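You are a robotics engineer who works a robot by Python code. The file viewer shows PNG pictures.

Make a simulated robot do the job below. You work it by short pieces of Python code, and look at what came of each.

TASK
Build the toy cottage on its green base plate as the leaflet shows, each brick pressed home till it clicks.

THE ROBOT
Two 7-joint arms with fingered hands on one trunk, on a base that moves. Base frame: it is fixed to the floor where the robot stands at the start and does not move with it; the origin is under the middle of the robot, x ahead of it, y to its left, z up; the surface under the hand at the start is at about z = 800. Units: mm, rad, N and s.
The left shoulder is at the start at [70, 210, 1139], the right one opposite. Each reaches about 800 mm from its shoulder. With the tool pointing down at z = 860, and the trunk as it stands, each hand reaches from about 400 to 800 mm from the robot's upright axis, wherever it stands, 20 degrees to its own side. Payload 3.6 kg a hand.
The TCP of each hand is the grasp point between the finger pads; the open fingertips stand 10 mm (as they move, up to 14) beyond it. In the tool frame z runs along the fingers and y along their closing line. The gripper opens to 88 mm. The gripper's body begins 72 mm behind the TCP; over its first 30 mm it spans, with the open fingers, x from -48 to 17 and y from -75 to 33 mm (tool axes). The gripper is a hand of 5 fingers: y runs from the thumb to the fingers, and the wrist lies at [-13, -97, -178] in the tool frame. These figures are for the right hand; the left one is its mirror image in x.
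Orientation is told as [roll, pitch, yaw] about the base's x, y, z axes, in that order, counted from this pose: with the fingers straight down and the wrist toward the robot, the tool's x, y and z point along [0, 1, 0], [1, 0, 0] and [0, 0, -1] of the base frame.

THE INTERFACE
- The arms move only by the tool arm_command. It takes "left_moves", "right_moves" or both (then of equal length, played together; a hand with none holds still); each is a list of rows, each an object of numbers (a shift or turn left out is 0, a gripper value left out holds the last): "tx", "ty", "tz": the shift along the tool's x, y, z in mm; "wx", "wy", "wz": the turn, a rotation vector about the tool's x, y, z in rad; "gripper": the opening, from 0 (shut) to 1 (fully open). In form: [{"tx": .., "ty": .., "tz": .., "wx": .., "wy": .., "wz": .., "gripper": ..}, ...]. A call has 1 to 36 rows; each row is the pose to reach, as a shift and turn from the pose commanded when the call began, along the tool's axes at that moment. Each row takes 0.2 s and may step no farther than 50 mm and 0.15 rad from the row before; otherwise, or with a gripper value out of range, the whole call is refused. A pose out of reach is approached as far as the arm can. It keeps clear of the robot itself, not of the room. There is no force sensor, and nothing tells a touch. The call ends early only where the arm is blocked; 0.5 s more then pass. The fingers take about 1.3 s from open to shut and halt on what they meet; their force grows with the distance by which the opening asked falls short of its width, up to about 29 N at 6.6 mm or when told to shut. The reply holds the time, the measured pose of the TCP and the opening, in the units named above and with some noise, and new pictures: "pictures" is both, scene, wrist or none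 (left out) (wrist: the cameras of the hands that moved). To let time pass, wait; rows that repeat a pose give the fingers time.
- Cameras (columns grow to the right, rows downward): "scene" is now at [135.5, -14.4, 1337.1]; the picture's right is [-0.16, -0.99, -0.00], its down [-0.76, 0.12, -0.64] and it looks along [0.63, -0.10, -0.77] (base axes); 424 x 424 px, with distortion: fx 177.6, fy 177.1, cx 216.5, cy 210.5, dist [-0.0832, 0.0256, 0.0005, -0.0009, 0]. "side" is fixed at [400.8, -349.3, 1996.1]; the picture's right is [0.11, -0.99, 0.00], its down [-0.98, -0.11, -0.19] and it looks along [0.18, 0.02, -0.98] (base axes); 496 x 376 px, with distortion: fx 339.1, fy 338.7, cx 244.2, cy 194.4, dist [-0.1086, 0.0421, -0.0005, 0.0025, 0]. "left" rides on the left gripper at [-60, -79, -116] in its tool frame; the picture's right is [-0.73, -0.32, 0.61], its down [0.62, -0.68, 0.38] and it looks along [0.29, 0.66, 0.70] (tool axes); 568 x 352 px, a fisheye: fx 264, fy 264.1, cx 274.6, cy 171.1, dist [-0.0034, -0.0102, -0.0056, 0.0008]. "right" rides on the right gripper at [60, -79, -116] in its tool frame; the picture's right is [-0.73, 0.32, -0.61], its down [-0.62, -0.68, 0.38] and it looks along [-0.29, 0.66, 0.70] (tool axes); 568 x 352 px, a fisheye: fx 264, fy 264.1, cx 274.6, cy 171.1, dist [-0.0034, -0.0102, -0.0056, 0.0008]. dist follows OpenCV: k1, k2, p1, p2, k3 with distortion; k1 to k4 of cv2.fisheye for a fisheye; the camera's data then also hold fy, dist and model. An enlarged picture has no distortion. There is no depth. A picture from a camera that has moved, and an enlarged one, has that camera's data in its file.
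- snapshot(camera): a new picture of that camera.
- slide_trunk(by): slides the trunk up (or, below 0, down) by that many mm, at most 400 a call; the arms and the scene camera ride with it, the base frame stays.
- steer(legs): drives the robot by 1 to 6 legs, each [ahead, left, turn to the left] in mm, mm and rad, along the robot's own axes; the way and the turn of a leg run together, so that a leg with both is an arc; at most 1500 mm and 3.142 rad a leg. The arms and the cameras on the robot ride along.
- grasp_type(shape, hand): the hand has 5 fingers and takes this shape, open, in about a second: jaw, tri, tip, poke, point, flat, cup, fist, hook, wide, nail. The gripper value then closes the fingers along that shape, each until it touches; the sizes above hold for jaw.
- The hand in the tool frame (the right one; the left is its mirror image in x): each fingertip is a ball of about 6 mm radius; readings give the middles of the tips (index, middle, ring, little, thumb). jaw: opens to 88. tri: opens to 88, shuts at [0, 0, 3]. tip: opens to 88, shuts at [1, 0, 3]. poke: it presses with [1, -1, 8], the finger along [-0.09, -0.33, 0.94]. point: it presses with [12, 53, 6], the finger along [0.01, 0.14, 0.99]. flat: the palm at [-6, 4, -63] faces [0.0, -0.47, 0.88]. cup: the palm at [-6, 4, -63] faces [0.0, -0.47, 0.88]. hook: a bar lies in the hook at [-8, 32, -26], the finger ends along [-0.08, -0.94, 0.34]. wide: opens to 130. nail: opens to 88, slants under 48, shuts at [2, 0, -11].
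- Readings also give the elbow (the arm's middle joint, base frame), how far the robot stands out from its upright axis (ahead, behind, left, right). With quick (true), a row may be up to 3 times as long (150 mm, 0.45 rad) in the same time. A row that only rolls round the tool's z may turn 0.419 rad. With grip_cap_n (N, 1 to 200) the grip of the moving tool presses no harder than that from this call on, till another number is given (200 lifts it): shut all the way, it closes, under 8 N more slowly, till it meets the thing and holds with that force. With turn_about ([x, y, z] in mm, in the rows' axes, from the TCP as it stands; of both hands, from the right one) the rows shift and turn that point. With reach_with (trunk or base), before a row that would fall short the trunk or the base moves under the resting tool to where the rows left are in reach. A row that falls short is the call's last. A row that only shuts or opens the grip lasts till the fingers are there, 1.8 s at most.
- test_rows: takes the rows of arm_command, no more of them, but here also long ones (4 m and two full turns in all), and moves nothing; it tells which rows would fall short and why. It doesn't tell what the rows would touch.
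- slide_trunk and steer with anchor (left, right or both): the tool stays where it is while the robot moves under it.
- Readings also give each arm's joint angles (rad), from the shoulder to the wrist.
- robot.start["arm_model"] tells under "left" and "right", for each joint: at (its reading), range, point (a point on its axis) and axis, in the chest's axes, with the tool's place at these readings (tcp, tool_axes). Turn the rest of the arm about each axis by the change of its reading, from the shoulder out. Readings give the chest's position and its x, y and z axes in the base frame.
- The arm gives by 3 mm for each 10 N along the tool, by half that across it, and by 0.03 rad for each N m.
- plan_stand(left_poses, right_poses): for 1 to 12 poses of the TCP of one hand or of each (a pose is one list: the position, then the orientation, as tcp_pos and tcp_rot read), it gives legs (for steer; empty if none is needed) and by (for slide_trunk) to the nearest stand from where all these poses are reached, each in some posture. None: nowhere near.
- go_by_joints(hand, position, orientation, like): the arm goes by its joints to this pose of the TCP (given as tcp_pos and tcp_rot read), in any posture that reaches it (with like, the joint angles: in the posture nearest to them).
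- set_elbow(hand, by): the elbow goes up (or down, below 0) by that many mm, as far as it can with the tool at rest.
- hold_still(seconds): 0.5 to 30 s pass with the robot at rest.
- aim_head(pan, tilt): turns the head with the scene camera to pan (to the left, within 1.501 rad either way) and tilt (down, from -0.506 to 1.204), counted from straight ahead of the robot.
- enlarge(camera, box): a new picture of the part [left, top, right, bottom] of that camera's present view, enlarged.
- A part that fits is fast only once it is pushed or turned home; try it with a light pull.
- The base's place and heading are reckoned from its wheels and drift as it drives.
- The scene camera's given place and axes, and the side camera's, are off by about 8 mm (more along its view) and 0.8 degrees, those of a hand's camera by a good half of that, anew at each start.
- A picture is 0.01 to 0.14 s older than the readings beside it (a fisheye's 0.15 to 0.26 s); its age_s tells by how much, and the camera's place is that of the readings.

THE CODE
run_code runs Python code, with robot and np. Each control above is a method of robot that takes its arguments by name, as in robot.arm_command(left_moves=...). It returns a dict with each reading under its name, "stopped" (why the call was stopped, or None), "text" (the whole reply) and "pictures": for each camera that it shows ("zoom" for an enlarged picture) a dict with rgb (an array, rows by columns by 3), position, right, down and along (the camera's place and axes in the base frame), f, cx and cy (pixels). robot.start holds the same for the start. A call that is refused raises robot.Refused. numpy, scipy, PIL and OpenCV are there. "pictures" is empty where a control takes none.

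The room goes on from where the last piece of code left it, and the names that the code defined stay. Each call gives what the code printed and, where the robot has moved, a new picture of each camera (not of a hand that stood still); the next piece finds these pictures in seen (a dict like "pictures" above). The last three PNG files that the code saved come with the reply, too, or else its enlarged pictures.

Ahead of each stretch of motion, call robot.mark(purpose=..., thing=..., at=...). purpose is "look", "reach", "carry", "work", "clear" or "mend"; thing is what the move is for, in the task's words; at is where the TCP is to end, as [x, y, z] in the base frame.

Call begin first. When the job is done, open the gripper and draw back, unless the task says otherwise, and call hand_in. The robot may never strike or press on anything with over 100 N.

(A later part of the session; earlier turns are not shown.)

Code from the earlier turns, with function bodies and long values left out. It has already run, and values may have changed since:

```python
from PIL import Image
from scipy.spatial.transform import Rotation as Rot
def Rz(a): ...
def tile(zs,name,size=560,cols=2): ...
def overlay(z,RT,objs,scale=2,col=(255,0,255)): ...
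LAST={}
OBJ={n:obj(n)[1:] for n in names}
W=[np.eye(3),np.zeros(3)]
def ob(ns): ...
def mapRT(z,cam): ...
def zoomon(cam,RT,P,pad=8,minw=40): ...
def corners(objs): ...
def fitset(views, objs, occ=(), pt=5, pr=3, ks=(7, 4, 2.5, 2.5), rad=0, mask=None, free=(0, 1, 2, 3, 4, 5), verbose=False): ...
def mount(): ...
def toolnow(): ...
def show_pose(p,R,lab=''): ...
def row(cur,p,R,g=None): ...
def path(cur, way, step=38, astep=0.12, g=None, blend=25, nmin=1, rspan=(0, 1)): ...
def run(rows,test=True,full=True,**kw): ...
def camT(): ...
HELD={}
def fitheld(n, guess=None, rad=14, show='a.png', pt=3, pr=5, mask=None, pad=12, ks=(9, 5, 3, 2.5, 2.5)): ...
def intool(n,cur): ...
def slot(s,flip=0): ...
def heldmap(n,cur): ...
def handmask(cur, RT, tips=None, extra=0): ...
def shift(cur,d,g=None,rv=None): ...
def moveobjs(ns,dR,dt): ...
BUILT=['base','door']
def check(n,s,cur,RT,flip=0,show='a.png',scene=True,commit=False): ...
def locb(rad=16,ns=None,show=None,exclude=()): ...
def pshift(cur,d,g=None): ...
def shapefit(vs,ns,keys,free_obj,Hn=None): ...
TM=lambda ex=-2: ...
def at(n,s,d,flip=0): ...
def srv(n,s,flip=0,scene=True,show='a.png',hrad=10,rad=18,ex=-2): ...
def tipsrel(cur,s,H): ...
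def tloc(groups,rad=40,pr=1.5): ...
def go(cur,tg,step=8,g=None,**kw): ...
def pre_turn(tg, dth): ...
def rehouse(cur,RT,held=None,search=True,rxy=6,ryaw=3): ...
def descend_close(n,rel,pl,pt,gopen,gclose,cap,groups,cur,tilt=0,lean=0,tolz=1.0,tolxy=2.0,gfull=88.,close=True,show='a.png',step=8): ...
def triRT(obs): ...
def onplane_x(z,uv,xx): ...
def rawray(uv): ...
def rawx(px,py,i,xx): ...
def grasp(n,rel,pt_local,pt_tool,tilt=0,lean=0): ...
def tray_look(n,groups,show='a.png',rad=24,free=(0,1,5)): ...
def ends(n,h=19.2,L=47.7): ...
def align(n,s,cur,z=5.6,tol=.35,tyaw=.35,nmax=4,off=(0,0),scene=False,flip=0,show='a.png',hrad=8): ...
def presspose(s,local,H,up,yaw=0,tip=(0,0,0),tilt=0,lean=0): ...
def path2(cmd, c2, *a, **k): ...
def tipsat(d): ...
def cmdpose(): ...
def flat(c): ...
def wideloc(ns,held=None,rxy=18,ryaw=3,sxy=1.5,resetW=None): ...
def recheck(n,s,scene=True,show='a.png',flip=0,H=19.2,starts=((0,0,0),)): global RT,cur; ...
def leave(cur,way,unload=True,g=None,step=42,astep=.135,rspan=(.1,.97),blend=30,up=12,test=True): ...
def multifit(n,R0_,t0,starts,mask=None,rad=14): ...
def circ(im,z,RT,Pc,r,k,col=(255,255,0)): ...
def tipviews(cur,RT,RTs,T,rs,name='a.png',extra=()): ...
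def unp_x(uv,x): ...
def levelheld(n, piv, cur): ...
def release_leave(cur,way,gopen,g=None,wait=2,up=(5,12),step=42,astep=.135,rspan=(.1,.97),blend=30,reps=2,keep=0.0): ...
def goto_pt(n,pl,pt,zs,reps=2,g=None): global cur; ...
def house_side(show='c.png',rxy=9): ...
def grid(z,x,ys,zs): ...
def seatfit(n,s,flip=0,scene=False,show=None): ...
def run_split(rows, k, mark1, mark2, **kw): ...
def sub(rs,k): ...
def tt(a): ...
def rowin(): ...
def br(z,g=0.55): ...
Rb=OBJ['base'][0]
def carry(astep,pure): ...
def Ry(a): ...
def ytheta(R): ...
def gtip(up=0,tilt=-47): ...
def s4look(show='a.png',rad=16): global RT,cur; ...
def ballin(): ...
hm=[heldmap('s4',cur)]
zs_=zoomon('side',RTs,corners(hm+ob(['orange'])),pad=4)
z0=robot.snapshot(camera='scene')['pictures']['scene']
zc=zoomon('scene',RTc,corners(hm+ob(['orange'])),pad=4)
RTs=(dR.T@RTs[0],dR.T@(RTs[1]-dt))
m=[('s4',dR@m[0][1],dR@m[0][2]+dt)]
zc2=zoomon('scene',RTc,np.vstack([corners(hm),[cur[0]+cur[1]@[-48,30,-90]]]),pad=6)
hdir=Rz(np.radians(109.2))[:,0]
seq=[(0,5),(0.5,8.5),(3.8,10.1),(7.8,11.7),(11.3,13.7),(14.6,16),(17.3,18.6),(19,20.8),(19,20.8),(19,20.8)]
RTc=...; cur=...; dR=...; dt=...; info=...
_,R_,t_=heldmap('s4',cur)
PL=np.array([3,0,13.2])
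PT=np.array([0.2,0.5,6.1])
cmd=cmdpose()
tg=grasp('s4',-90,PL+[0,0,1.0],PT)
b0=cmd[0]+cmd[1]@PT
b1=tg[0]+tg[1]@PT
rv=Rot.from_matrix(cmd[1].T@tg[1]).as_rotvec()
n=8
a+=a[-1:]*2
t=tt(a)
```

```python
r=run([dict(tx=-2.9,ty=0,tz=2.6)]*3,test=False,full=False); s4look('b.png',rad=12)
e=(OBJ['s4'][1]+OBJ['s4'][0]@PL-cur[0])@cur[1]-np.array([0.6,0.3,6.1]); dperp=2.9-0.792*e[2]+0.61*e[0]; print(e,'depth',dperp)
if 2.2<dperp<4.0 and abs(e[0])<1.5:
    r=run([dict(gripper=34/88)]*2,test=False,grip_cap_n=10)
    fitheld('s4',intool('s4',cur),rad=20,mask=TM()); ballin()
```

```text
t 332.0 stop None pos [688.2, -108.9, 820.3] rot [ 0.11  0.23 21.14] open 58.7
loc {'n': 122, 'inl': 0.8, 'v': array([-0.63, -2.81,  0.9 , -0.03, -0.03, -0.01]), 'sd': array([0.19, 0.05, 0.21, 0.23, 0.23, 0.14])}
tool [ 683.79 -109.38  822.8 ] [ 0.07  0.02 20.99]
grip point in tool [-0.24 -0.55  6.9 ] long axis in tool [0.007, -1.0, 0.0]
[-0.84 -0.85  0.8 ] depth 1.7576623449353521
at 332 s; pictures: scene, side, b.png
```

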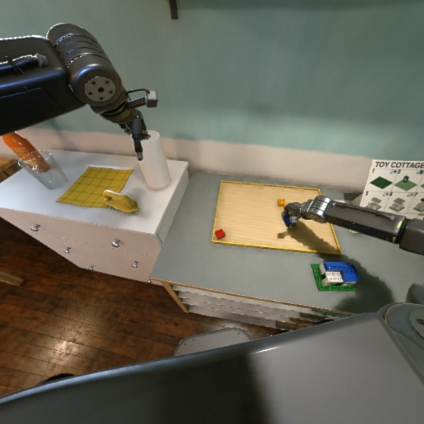

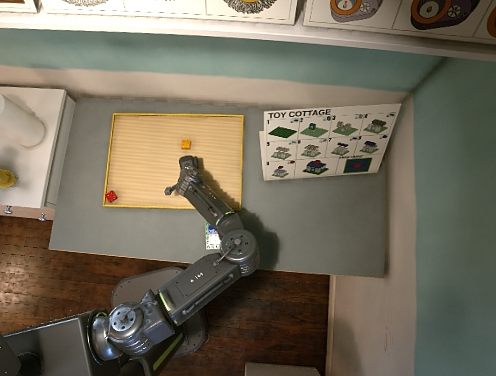

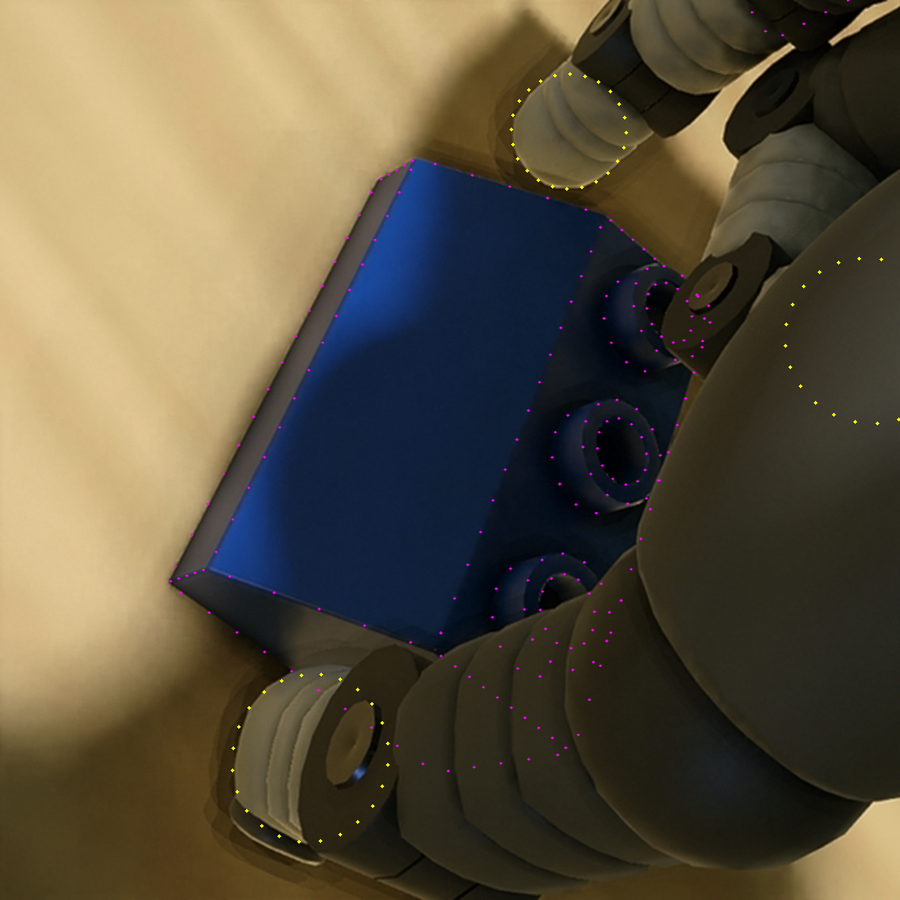

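```python
ps=[]
for i in range(6):
    s_=robot.snapshot(camera='right'); ps.append(s_['pictures']['right']['position'])
print(np.array(ps).round(1).tolist())
show_pose(*cmdpose(),'cmd(W)'); print(W[1])
def knuckmask(cur,RT):
    hm_=handmask(cur,RT); 
    def m(uv,Pw):
        ok=hm_(uv,Pw); P=(Pw-cur[0])@cur[1]; c=(RT[1]-cur[0])@cur[1]; d=P-c; L=np.linalg.norm(d,axis=1); d=d/L[:,None]
        for x_,rr in [((-7,8,-24),9),((-7,18,-22),9),((-7,26,-24),9),((-7,0,-32),9)]:
            x_=np.array(x_)-c; t_=d@x_; ok&=~(np.linalg.norm(x_-t_[:,None]*d,axis=1)<rr)
        return ok
    return m
for k in range(3):
    RTc=camT(); Rh,th=intool('s4',cur); z=zoomon('right',RTc,corners([('s4',Rh,th)]),pad=8)
    for dd in (-2,0,2):
        t1=th+dd*np.array([-.4,.55,.75])
        dR,dt,info=fitset([(z,RTc)],[('s4',Rh,t1)],(),3,.4,rad=0,mask=knuckmask((np.zeros(3),np.eye(3)),RTc),ks=(9,5,3,2.5,2.5)); print(dd,(dR@t1+dt+dR@Rh@PL).round(2),info['n'],info['inl'])
Image.fromarray(overlay(z,RTc,[('s4',dR@Rh,dR@t1+dt)])).save('a.png')
```

```text
[[593.5, -82.8, 939.5], [593.5, -82.8, 939.5], [593.5, -82.8, 939.5], [593.5, -82.8, 939.5], [593.5, -82.8, 939.5], [593.5, -82.8, 939.5]]
cmd(W) [ 683.4  -109.09  821.69] [-0.03 -0.24 21.09]
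[-0.18  3.28 -3.33]
-2 [-0.2  -0.57  6.86] 117 0.79
0 [-0.22 -0.55  6.89] 117 0.79
2 [-0.24 -0.52  6.92] 117 0.79
-2 [-0.21 -0.55  6.87] 118 0.84
0 [-0.22 -0.53  6.9 ] 118 0.84
2 [-0.24 -0.52  6.92] 118 0.82
-2 [-0.2  -0.57  6.86] 118 0.85
0 [-0.22 -0.55  6.89] 118 0.86
2 [-0.23 -0.53  6.92] 118 0.86
at 332 s; pictures: scene, side, a.png
```

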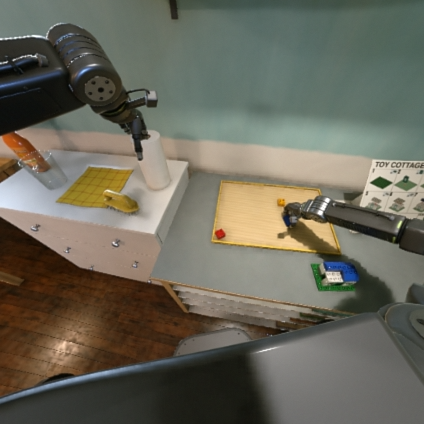

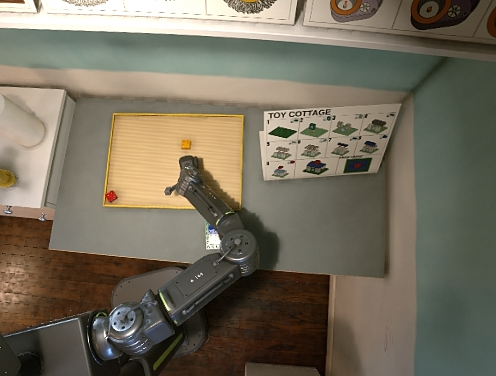

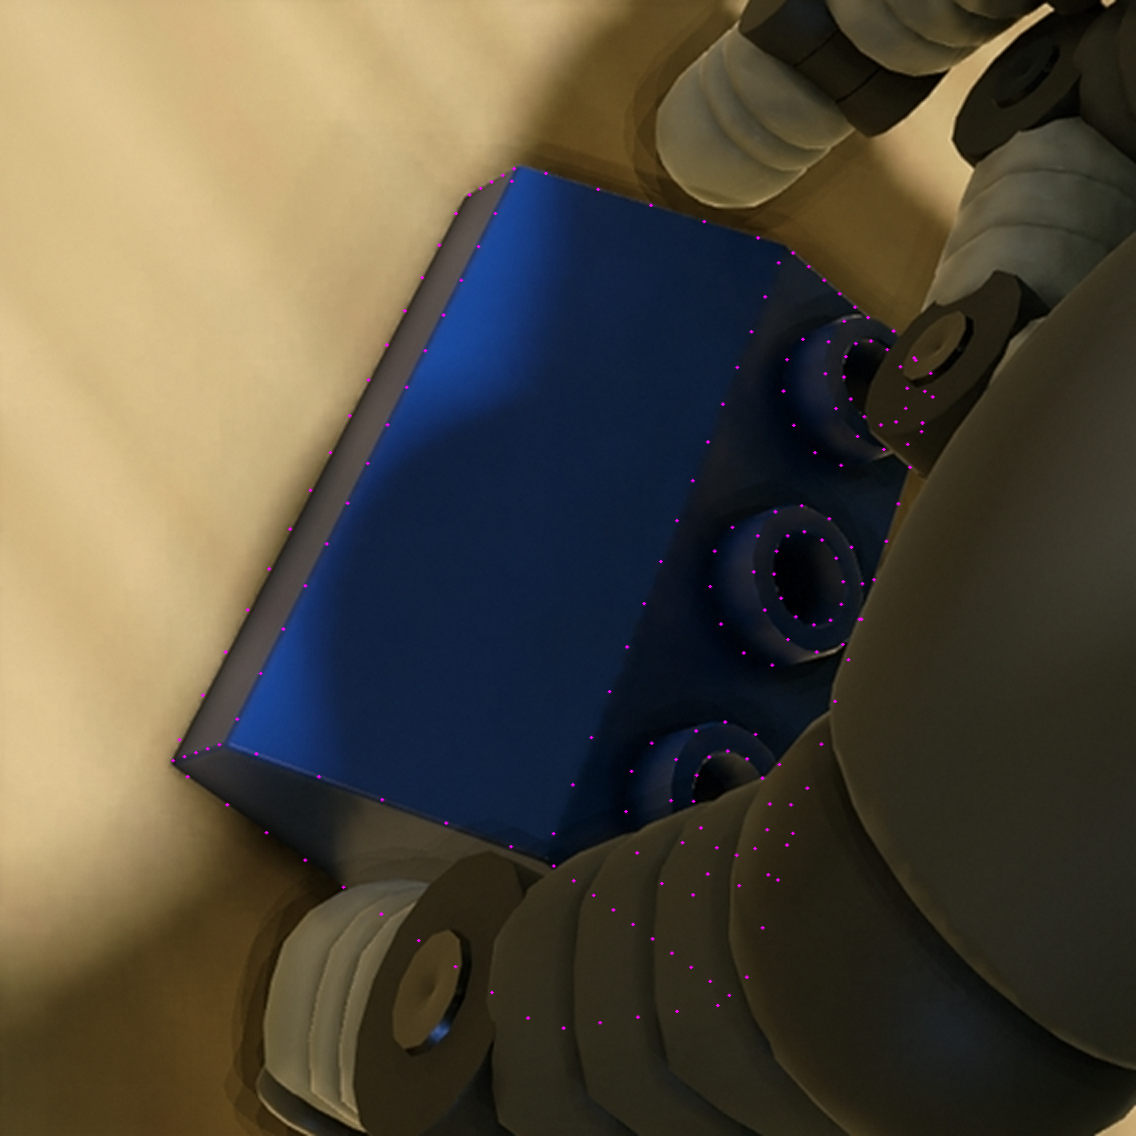

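```python
d=dict(tx=-1.0,ty=-0.6,tz=1.2)
r=run([d,d,dict(d,gripper=34/88),dict(d,gripper=34/88)],test=False,grip_cap_n=10)
Rh,th=intool('s4',cur); KM=lambda: knuckmask((np.zeros(3),np.eye(3)),camT())
fitheld('s4',(Rh,th-np.array([-1,-.6,1.2])),rad=14,mask=KM())
def ballin():
    tips=np.array(LAST['r']['right_fingertips'])[[0,4]]+[0.3,0,3]; Rh,th=HELD['s4']; b_=(tips-th)@Rh
    print('balls in brick',b_.round(1).tolist(),'depth',((19.2-b_[:,2])*.792-b_[:,0]*.611).round(1),'rel angle',np.degrees(np.arctan2(Rh[2,0],Rh[0,0])).round(1))
ballin()
```

```text
t 334.0 stop None pos [687.4, -110.4, 820.7] rot [ 0.11  0.23 21.08] open 42.2
 tips [[0.8, 27.7, 2.2], [-7.8, -2.6, -46.8], [-20.4, -5.5, -51.1], [-29.8, -7.0, -57.6], [0.9, -28.0, 1.7]] 
 q [0.97, 1.25, -1.491, 1.677, 0.777, -0.588, 0.862] elbow [412.8, -334.9, 1138.1] base [65.2, 61.5, 0.381] chest [69.5, 58.3, 1207.3]
held s4 t [ 0.31  0.63 17.77] zaxis [-0.016, 0.009, -1.0] {'n': 124, 'inl': 0.92, 'v': array([ 2.4 ,  0.69, -1.12,  0.51,  0.99, -0.83]), 'sd': array([0.09, 0.15, 0.2 , 0.23, 0.24, 0.14])}
balls in brick [[0.8, -27.0, 12.8], [1.3, 28.7, 12.8]] depth [4.6 4.3] rel angle -0.9
at 334 s; pictures: scene, right, side, a.png
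```

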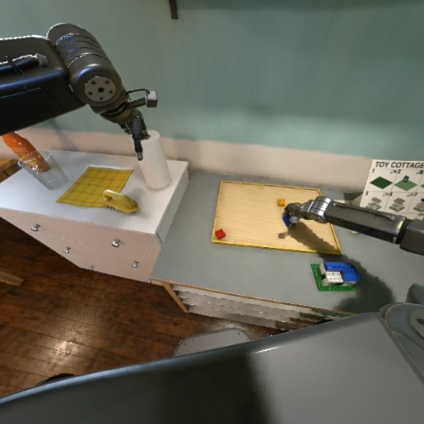

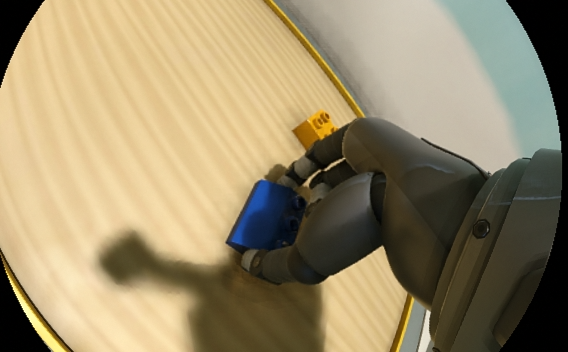

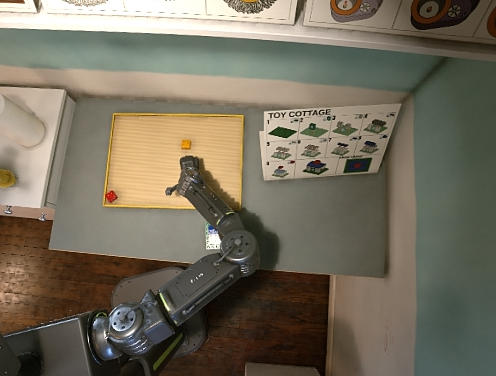

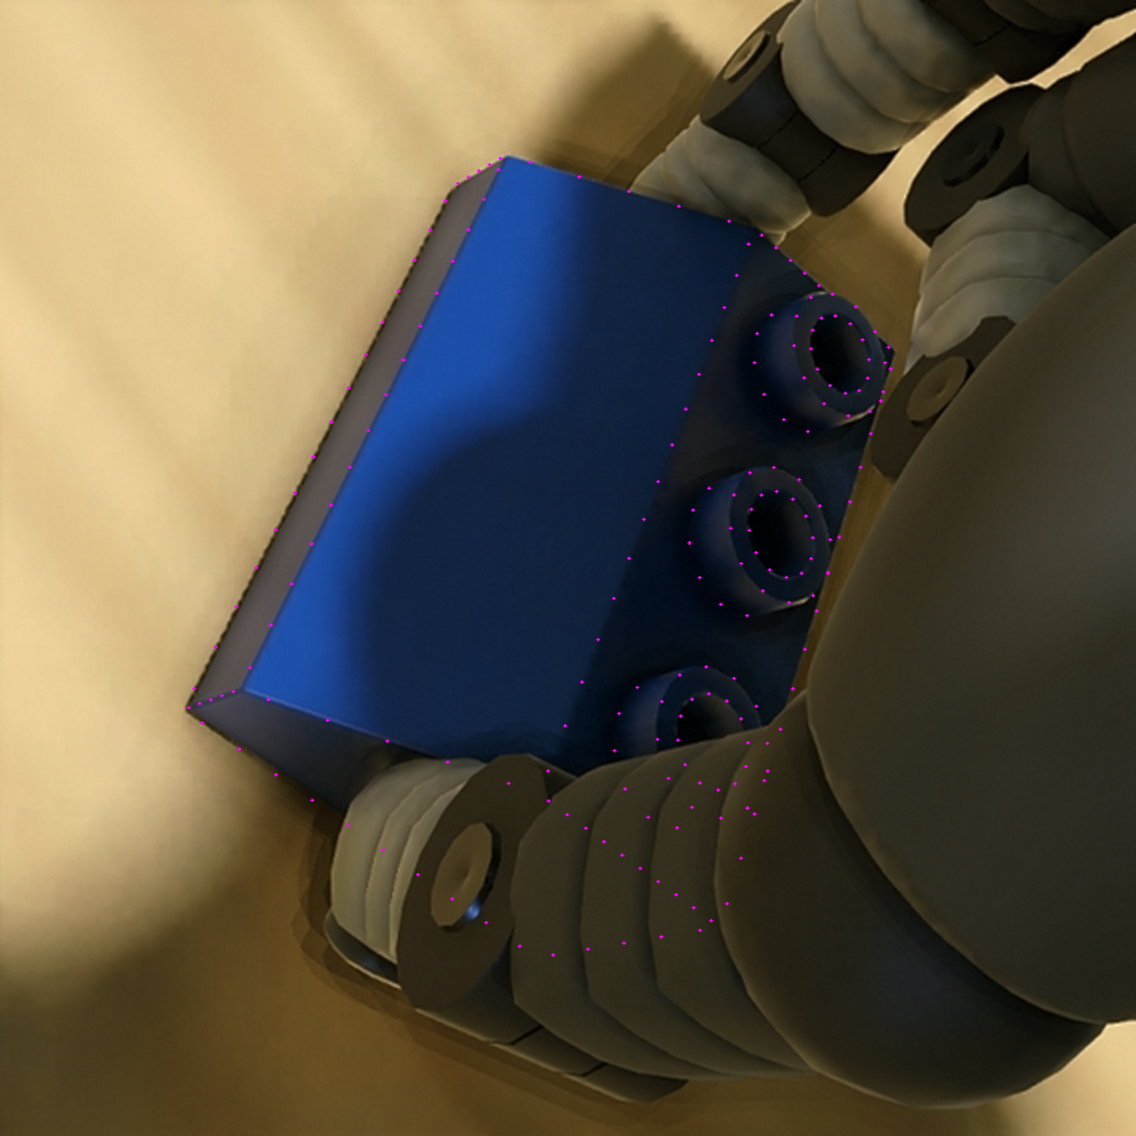

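```python
del OBJ['s4']
W[0]=np.eye(3); W[1]=np.array([2.1,-3.6,1.2])
cmd=cmdpose(); show_pose(*cmd,'cmd'); hv=at('s4','fL',(-6,5,24)); show_pose(*hv,'hv')
robot.mark(purpose='carry',thing='blue roof slope',at=(at('s4','fL',(0,0,14))[0]-W[1]).tolist())
a=path(cmd,[cmd[0]+[-3,-1,35],np.array([580,-150,895.]),hv[0]+Rb@[5,45,20],hv],step=36,astep=.13,rspan=(.06,.88),blend=40); a+=a[-1:]*2
t=tt(a); print(len(a),t)
if t.startswith('every'):
    r=run(a,test=False); fitheld('s4',mask=KM(),show='b.png'); ballin()
    zz,RT=wideloc(BUILT,'s4',rxy=7,ryaw=1,sxy=1); cur,RT=srv('s4','fL')
```

```text
cmd [ 688.7  -115.26  821.9 ] [-0.1  0.3 21.1]
hv [ 451.39 -243.19  889.56] [ -0.91  -0.5  100.17]
19 every row is in reac
t 338.0 stop None pos [450.7, -239.7, 885.6] rot [ -1.15  -0.8  100.04] open 41.2
 tips [[-1.2, 26.5, 3.2], [-7.3, -2.0, -48.7], [-20.9, -3.0, -55.7], [-31.3, -5.0, -58.5], [-0.3, -26.6, 1.8]] 
 q [1.087, 1.929, -1.726, 1.993, 2.3, -0.906, -1.808] elbow [251.2, -413.6, 1239.1] base [65.2, 61.5, 0.381] chest [69.7, 58.3, 1201.6]
held s4 t [-1.33  1.65 18.66] zaxis [-0.003, -0.009, -1.0] {'n': 119, 'inl': 0.91, 'v': array([-1.52,  0.85,  0.89, -1.02, -0.72,  0.92]), 'sd': array([0.1 , 0.16, 0.21, 0.24, 0.23, 0.13])}
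balls in brick [[0.7, -25.0, 12.2], [1.1, 28.1, 14.1]] depth [5.1 3.3] rel angle -0.2
search (np.float64(2.0), np.float64(-1.0), np.float64(0.0))
tool [ 452.48 -242.72  888.97] [-1.27 -0.66 99.79]
loc 1880 0.88 [-0.95 -0.5   2.05 -0.29  0.   -0.62]
tool [ 453.14 -242.73  887.07] [ -1.32  -0.95 100.42]
scene 1906 0.88
held [-0.93  1.04 17.96] [-0.004, -0.003, -1.0] 270 0.75 [0.03 0.05 0.05 0.16 0.19 0.09]
ERR vs slot fL xyz [-2.83  5.68 21.36] rot [ 1.15 -1.11 -0.86]
at 338 s; pictures: scene, right, side, b.png, a.png
```

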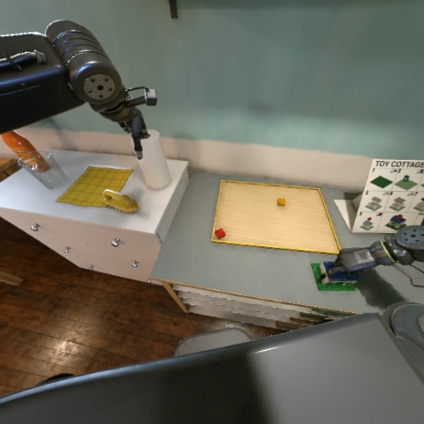

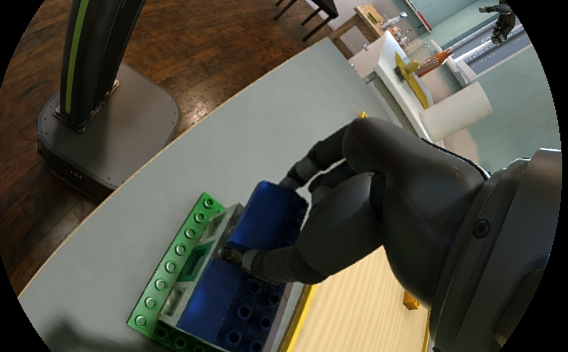

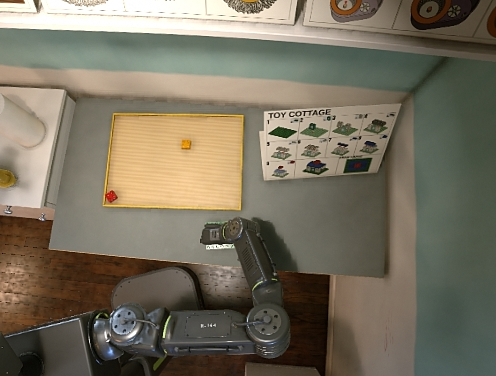

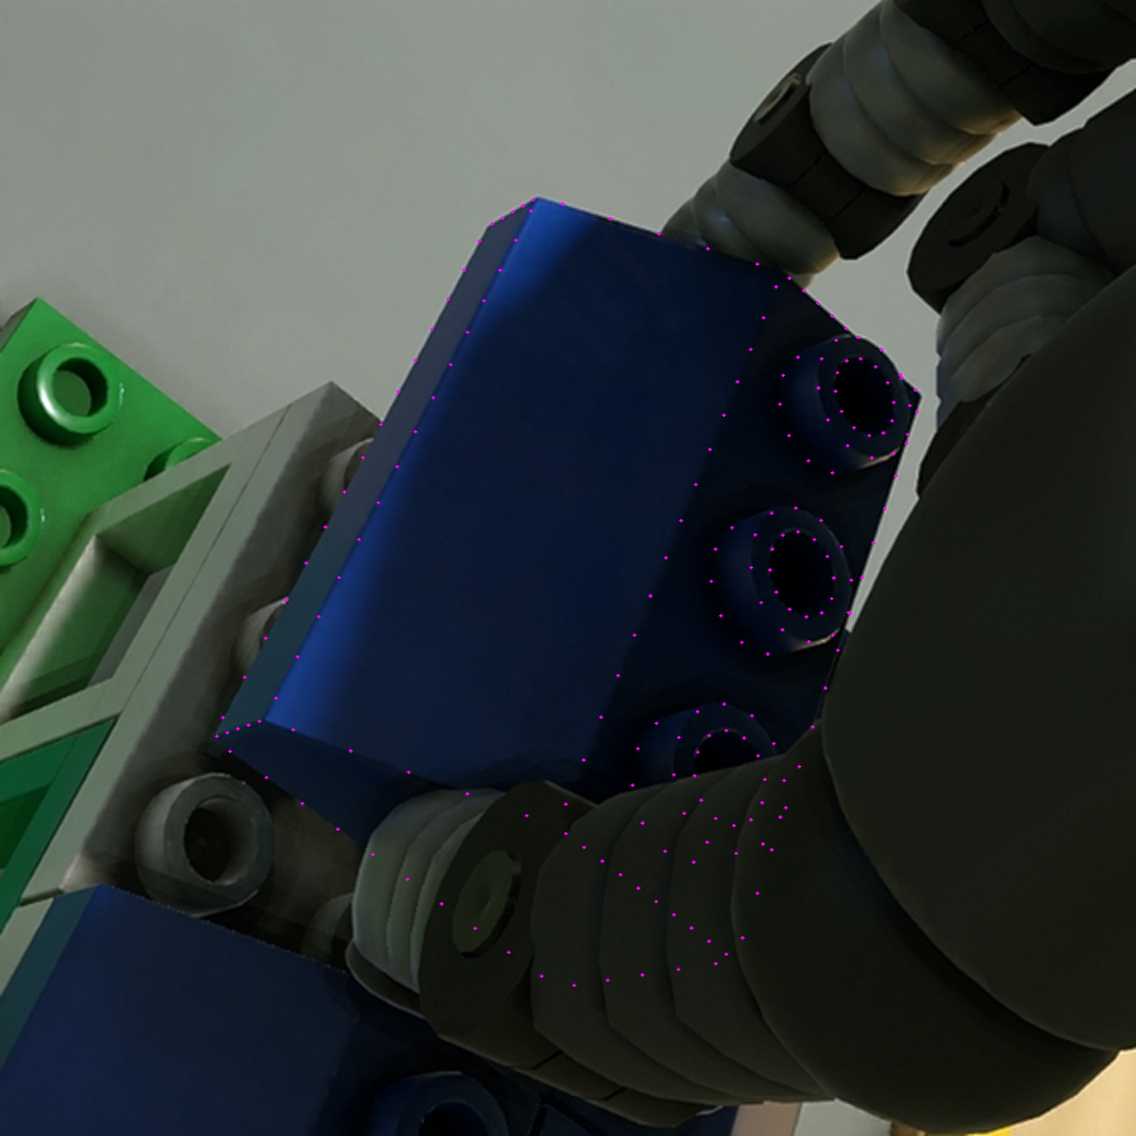

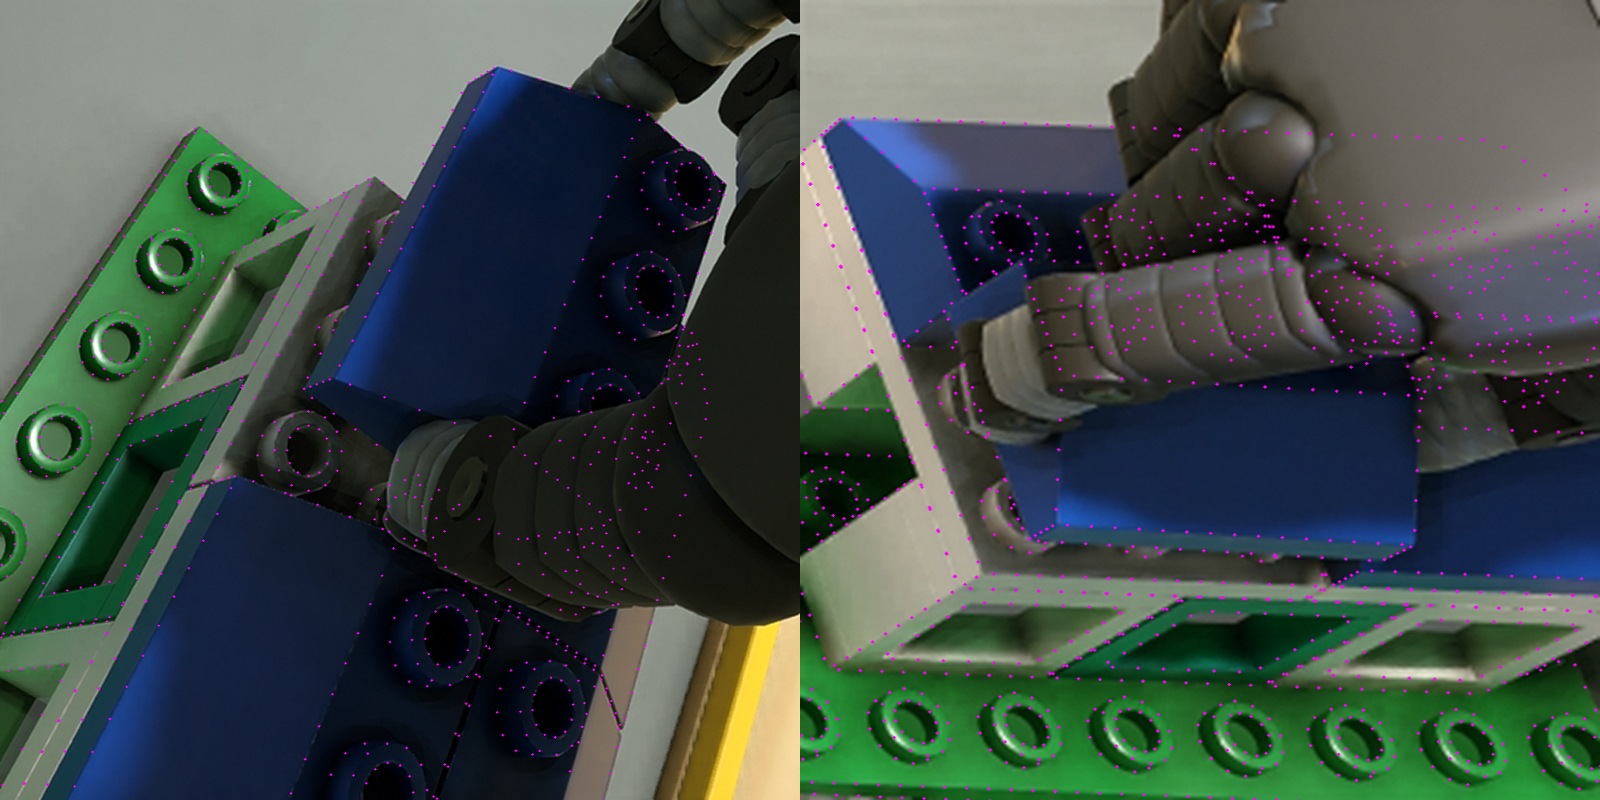

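```python
p1,R1=at('s4','fL',(-2.0,2.5,18)); p2,R2=at('s4','fL',(-1.6,1.6,15))
r=run([row(cur,p1,R1)]+[row(cur,p2,R2)]*3,test=False)
cur,RT=srv('s4','fL'); tipsrel(cur,'fL',19.2)
```

```text
t 339.0 stop None pos [452.9, -241.6, 879.1] rot [ -0.06   0.57 101.13] open 41.2
 tips [[-1.2, 26.5, 3.2], [-7.3, -2.0, -48.7], [-20.9, -3.0, -55.7], [-31.3, -5.0, -58.5], [-0.3, -26.6, 1.8]] 
 q [1.073, 1.901, -1.717, 1.969, 2.274, -0.92, -1.794] elbow [259.2, -412.8, 1233.5] base [65.2, 61.5, 0.381] chest [69.6, 58.3, 1201.6]
loc 1701 0.88 [-0.14  1.49  0.56  0.02  0.05 -0.02]
tool [ 455.33 -246.79  880.41] [ -0.14   0.35 101.56]
scene 1887 0.87
held [-1.11  1.35 18.34] [-0.003, -0.006, -1.0] 273 0.79 [0.03 0.05 0.06 0.16 0.18 0.09]
ERR vs slot fL xyz [-1.64  1.21 14.26] rot [-0.01  0.04  0.46]
tips rel. top [[-2.0, 26.5, 10.1], [4.4, -1.6, 62.1], [-2.0, -26.6, 11.8]]
at 339 s; pictures: scene, right, side, a.png
```

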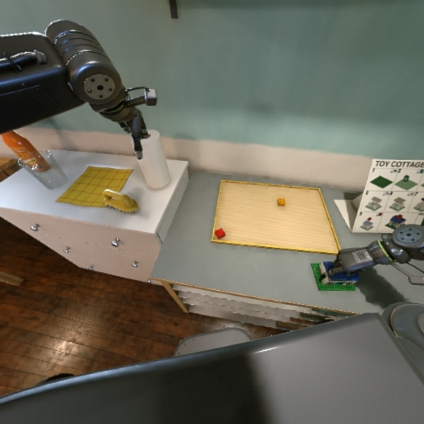

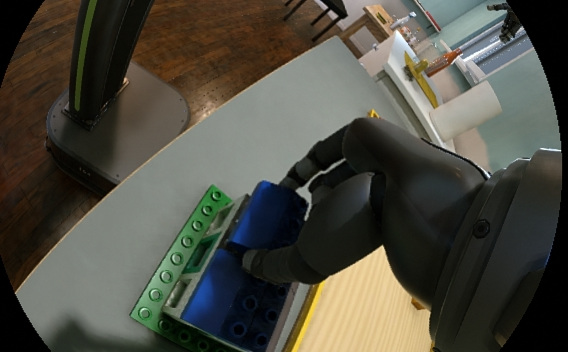

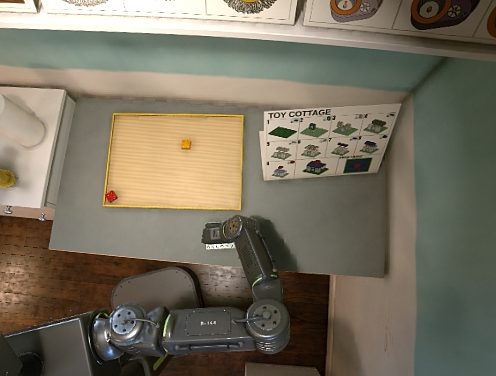

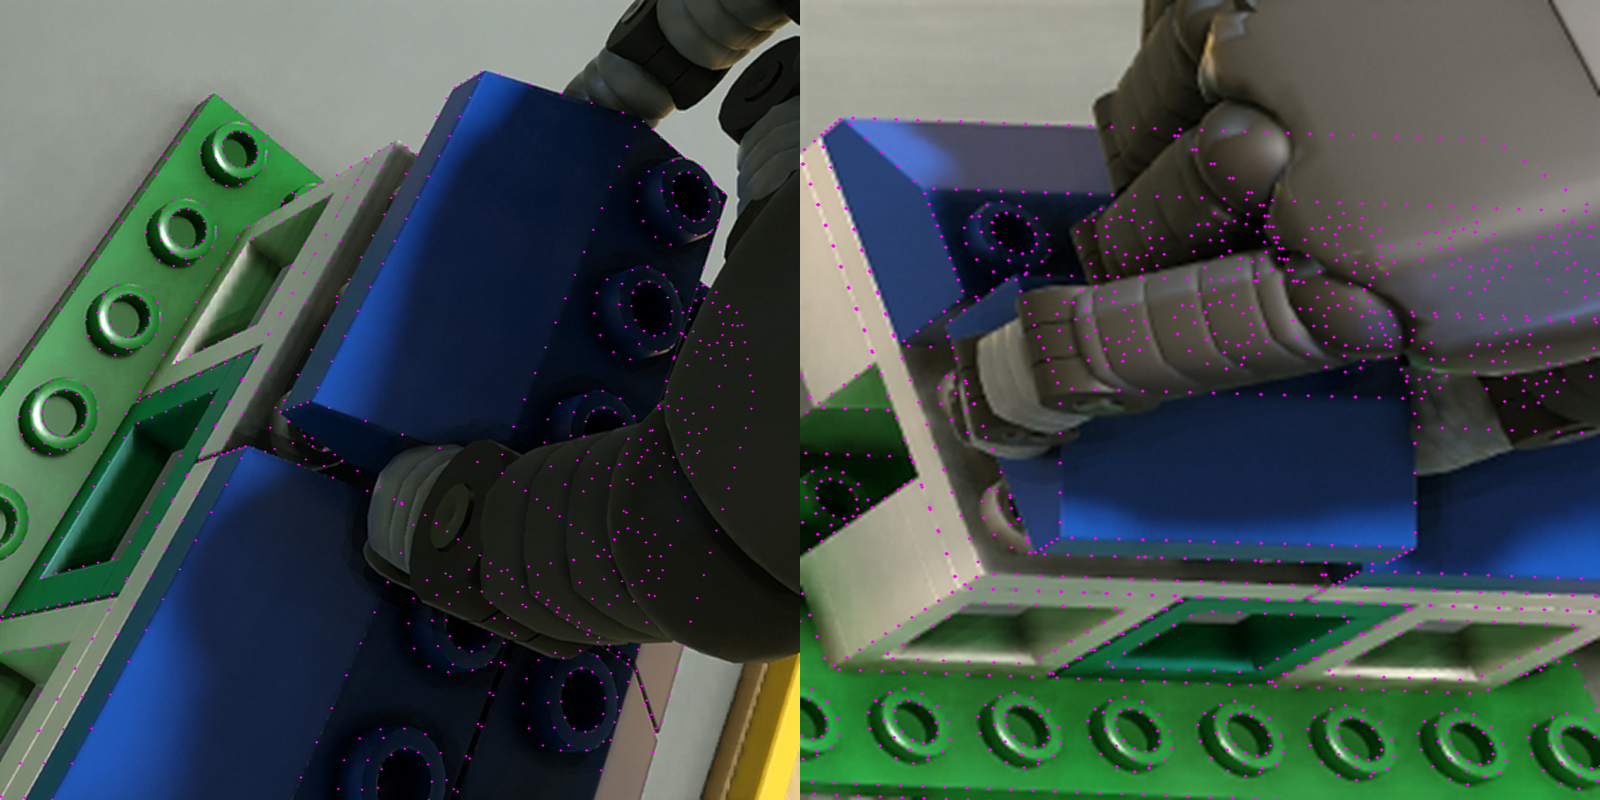

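```python
d=shift(cur,Rb@np.array([1.3,-0.9,-1.7]),None,[0,0,np.radians(-0.4)]) if False else row(cur,cur[0]+Rb@np.array([1.3,-0.9,-1.7]),Rz(np.radians(-0.4))@cur[1])
r=run([d]*3,test=False,full=False)
cur,RT=srv('s4','fL'); tipsrel(cur,'fL',19.2)
```

```text
t 339.7 stop None pos [455.3, -243.6, 878.0] rot [  0.     0.63 100.44] open 41.6
loc 1653 0.88 [-0.32 -1.38 -1.35 -0.09  0.03 -0.17]
tool [ 456.2  -247.63  880.13] [ -0.13   0.4  101.1 ]
scene 1935 0.86
held [-1.14  1.54 18.35] [-0.005, -0.007, -1.0] 275 0.81 [0.03 0.05 0.06 0.16 0.17 0.09]
ERR vs slot fL xyz [-0.9   0.4  13.97] rot [ 0.    0.17 -0.24]
tips rel. top [[-1.1, 25.5, 9.7], [5.1, -2.6, 61.9], [-1.5, -27.6, 11.5]]
at 340 s; pictures: scene, side, a.png
```

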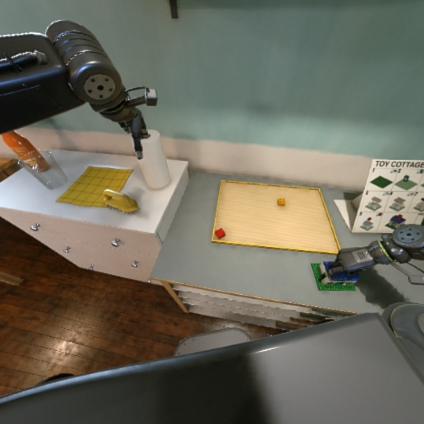

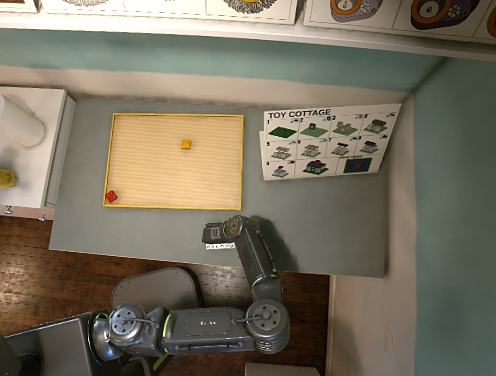

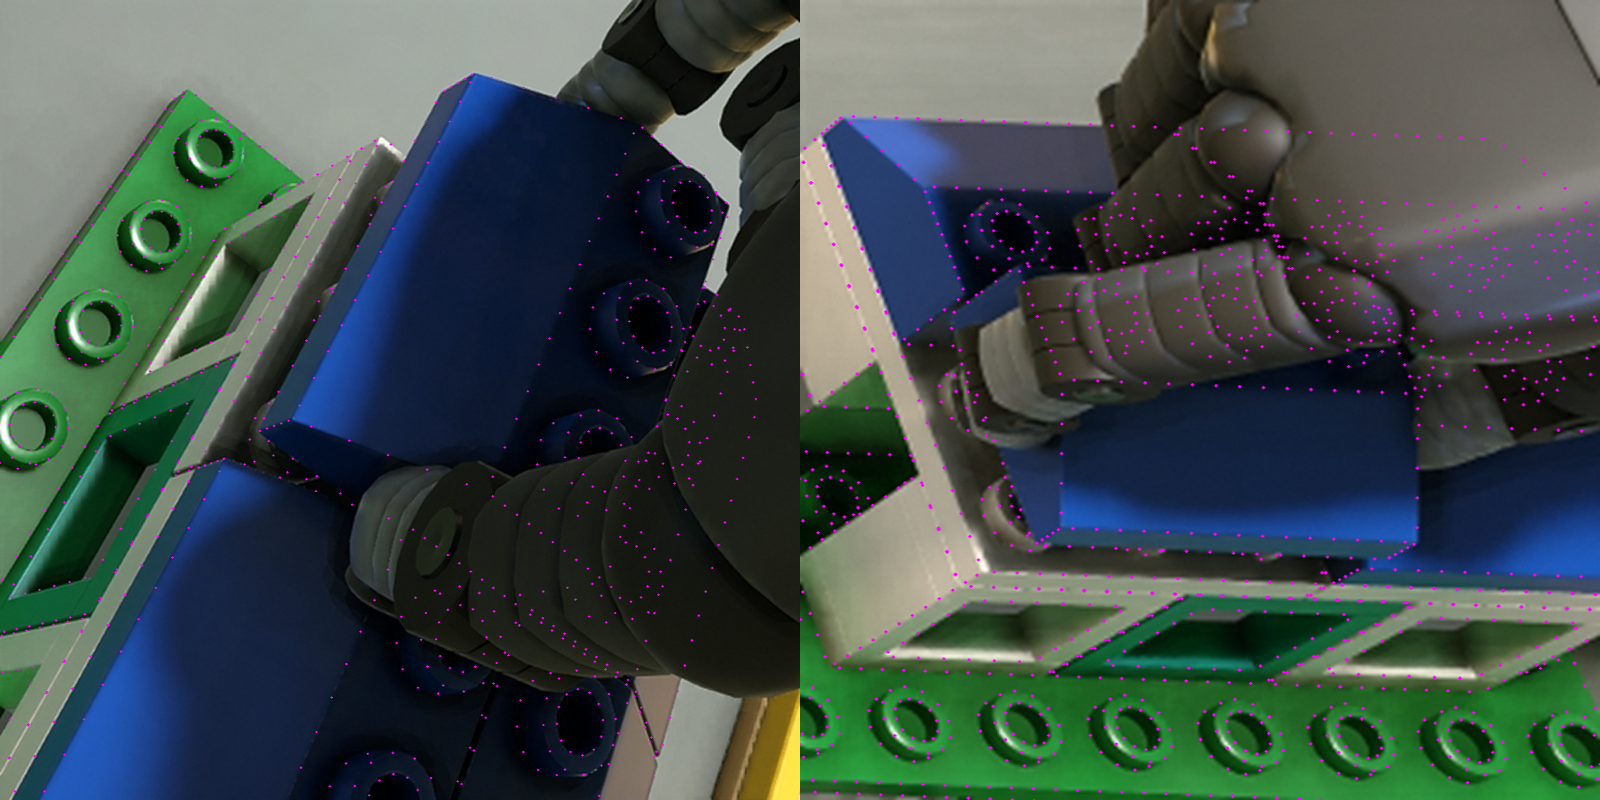

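```python
d=row(cur,cur[0]+Rb@np.array([0.8,-0.2,0.2]),cur[1])
r=run([d]*2,test=False,full=False)
cur,RT=srv('s4','fL',show='b.png'); e,an=LAST['err']
if -0.8<e[0]<0.4 and -0.4<e[1]<0.8 and abs(an[2])<1:
    r=run([dict(gripper=53/88)]*2+[dict(tz=-2.0,gripper=53/88)]*3,test=False)
    OBJ['s4']=(slot('fL')[0],slot('fL')[1]+[0,0,4]); BUILT.append('s4')
    recheck('s4','fL',starts=[(4,0,0),(4,0,-4),(4,4,0)])
```

```text
t 340.3 stop None pos [454.8, -243.8, 880.9] rot [  0.     0.63 100.44] open 41.4
loc 1682 0.86 [0.04 0.43 1.2  0.13 0.02 0.21]
tool [ 456.38 -247.68  880.06] [ -0.08   0.51 100.97]
scene 1913 0.87
held [-1.16  1.65 18.37] [-0.006, -0.006, -1.0] 278 0.77 [0.03 0.05 0.06 0.17 0.17 0.09]
ERR vs slot fL xyz [-0.73  0.38 13.88] rot [-0.17  0.28 -0.49]
t 342.7 stop None pos [453.2, -244.0, 880.7] rot [  0.06   0.4  100.61] open 53.2
 tips [[0.5, 32.2, 2.5], [-6.9, -3.6, -40.5], [-20.4, -5.6, -48.0], [-30.2, -5.5, -53.4], [-0.2, -33.4, 2.5]] 
 q [1.075, 1.902, -1.714, 1.965, 2.278, -0.922, -1.789] elbow [260.1, -414.6, 1234.7] base [65.2, 61.5, 0.381] chest [68.0, 57.6, 1202.4]
loc {'n': 1204, 'inl': 0.89, 'v': array([ 0.4 , -0.14, -0.47,  0.  , -0.1 ,  0.05]), 'sd': array([0.03, 0.02, 0.09, 0.03, 0.04, 0.03])}
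tool [ 456.2  -247.4   882.04] [ -0.11   0.32 100.96]
 start (4, 0, 0) 204 0.65 SEAT s4 xyz [0.39 0.97 3.56] rot [ 1.32 -0.15  0.03]
 start (4, 0, -4) 216 0.6 SEAT s4 xyz [1.18 0.62 3.39] rot [ 1.25 -6.83  0.08]
 start (4, 4, 0) 201 0.61 SEAT s4 xyz [ 0.26 -0.39  4.38] rot [ 3.34 -1.32  0.99]
tips rel. top [[-2.7, 31.4, 12.4], [4.8, -4.1, 55.6], [-1.6, -34.2, 12.7]]
at 343 s; pictures: scene, right, side, b.png, a.png
```

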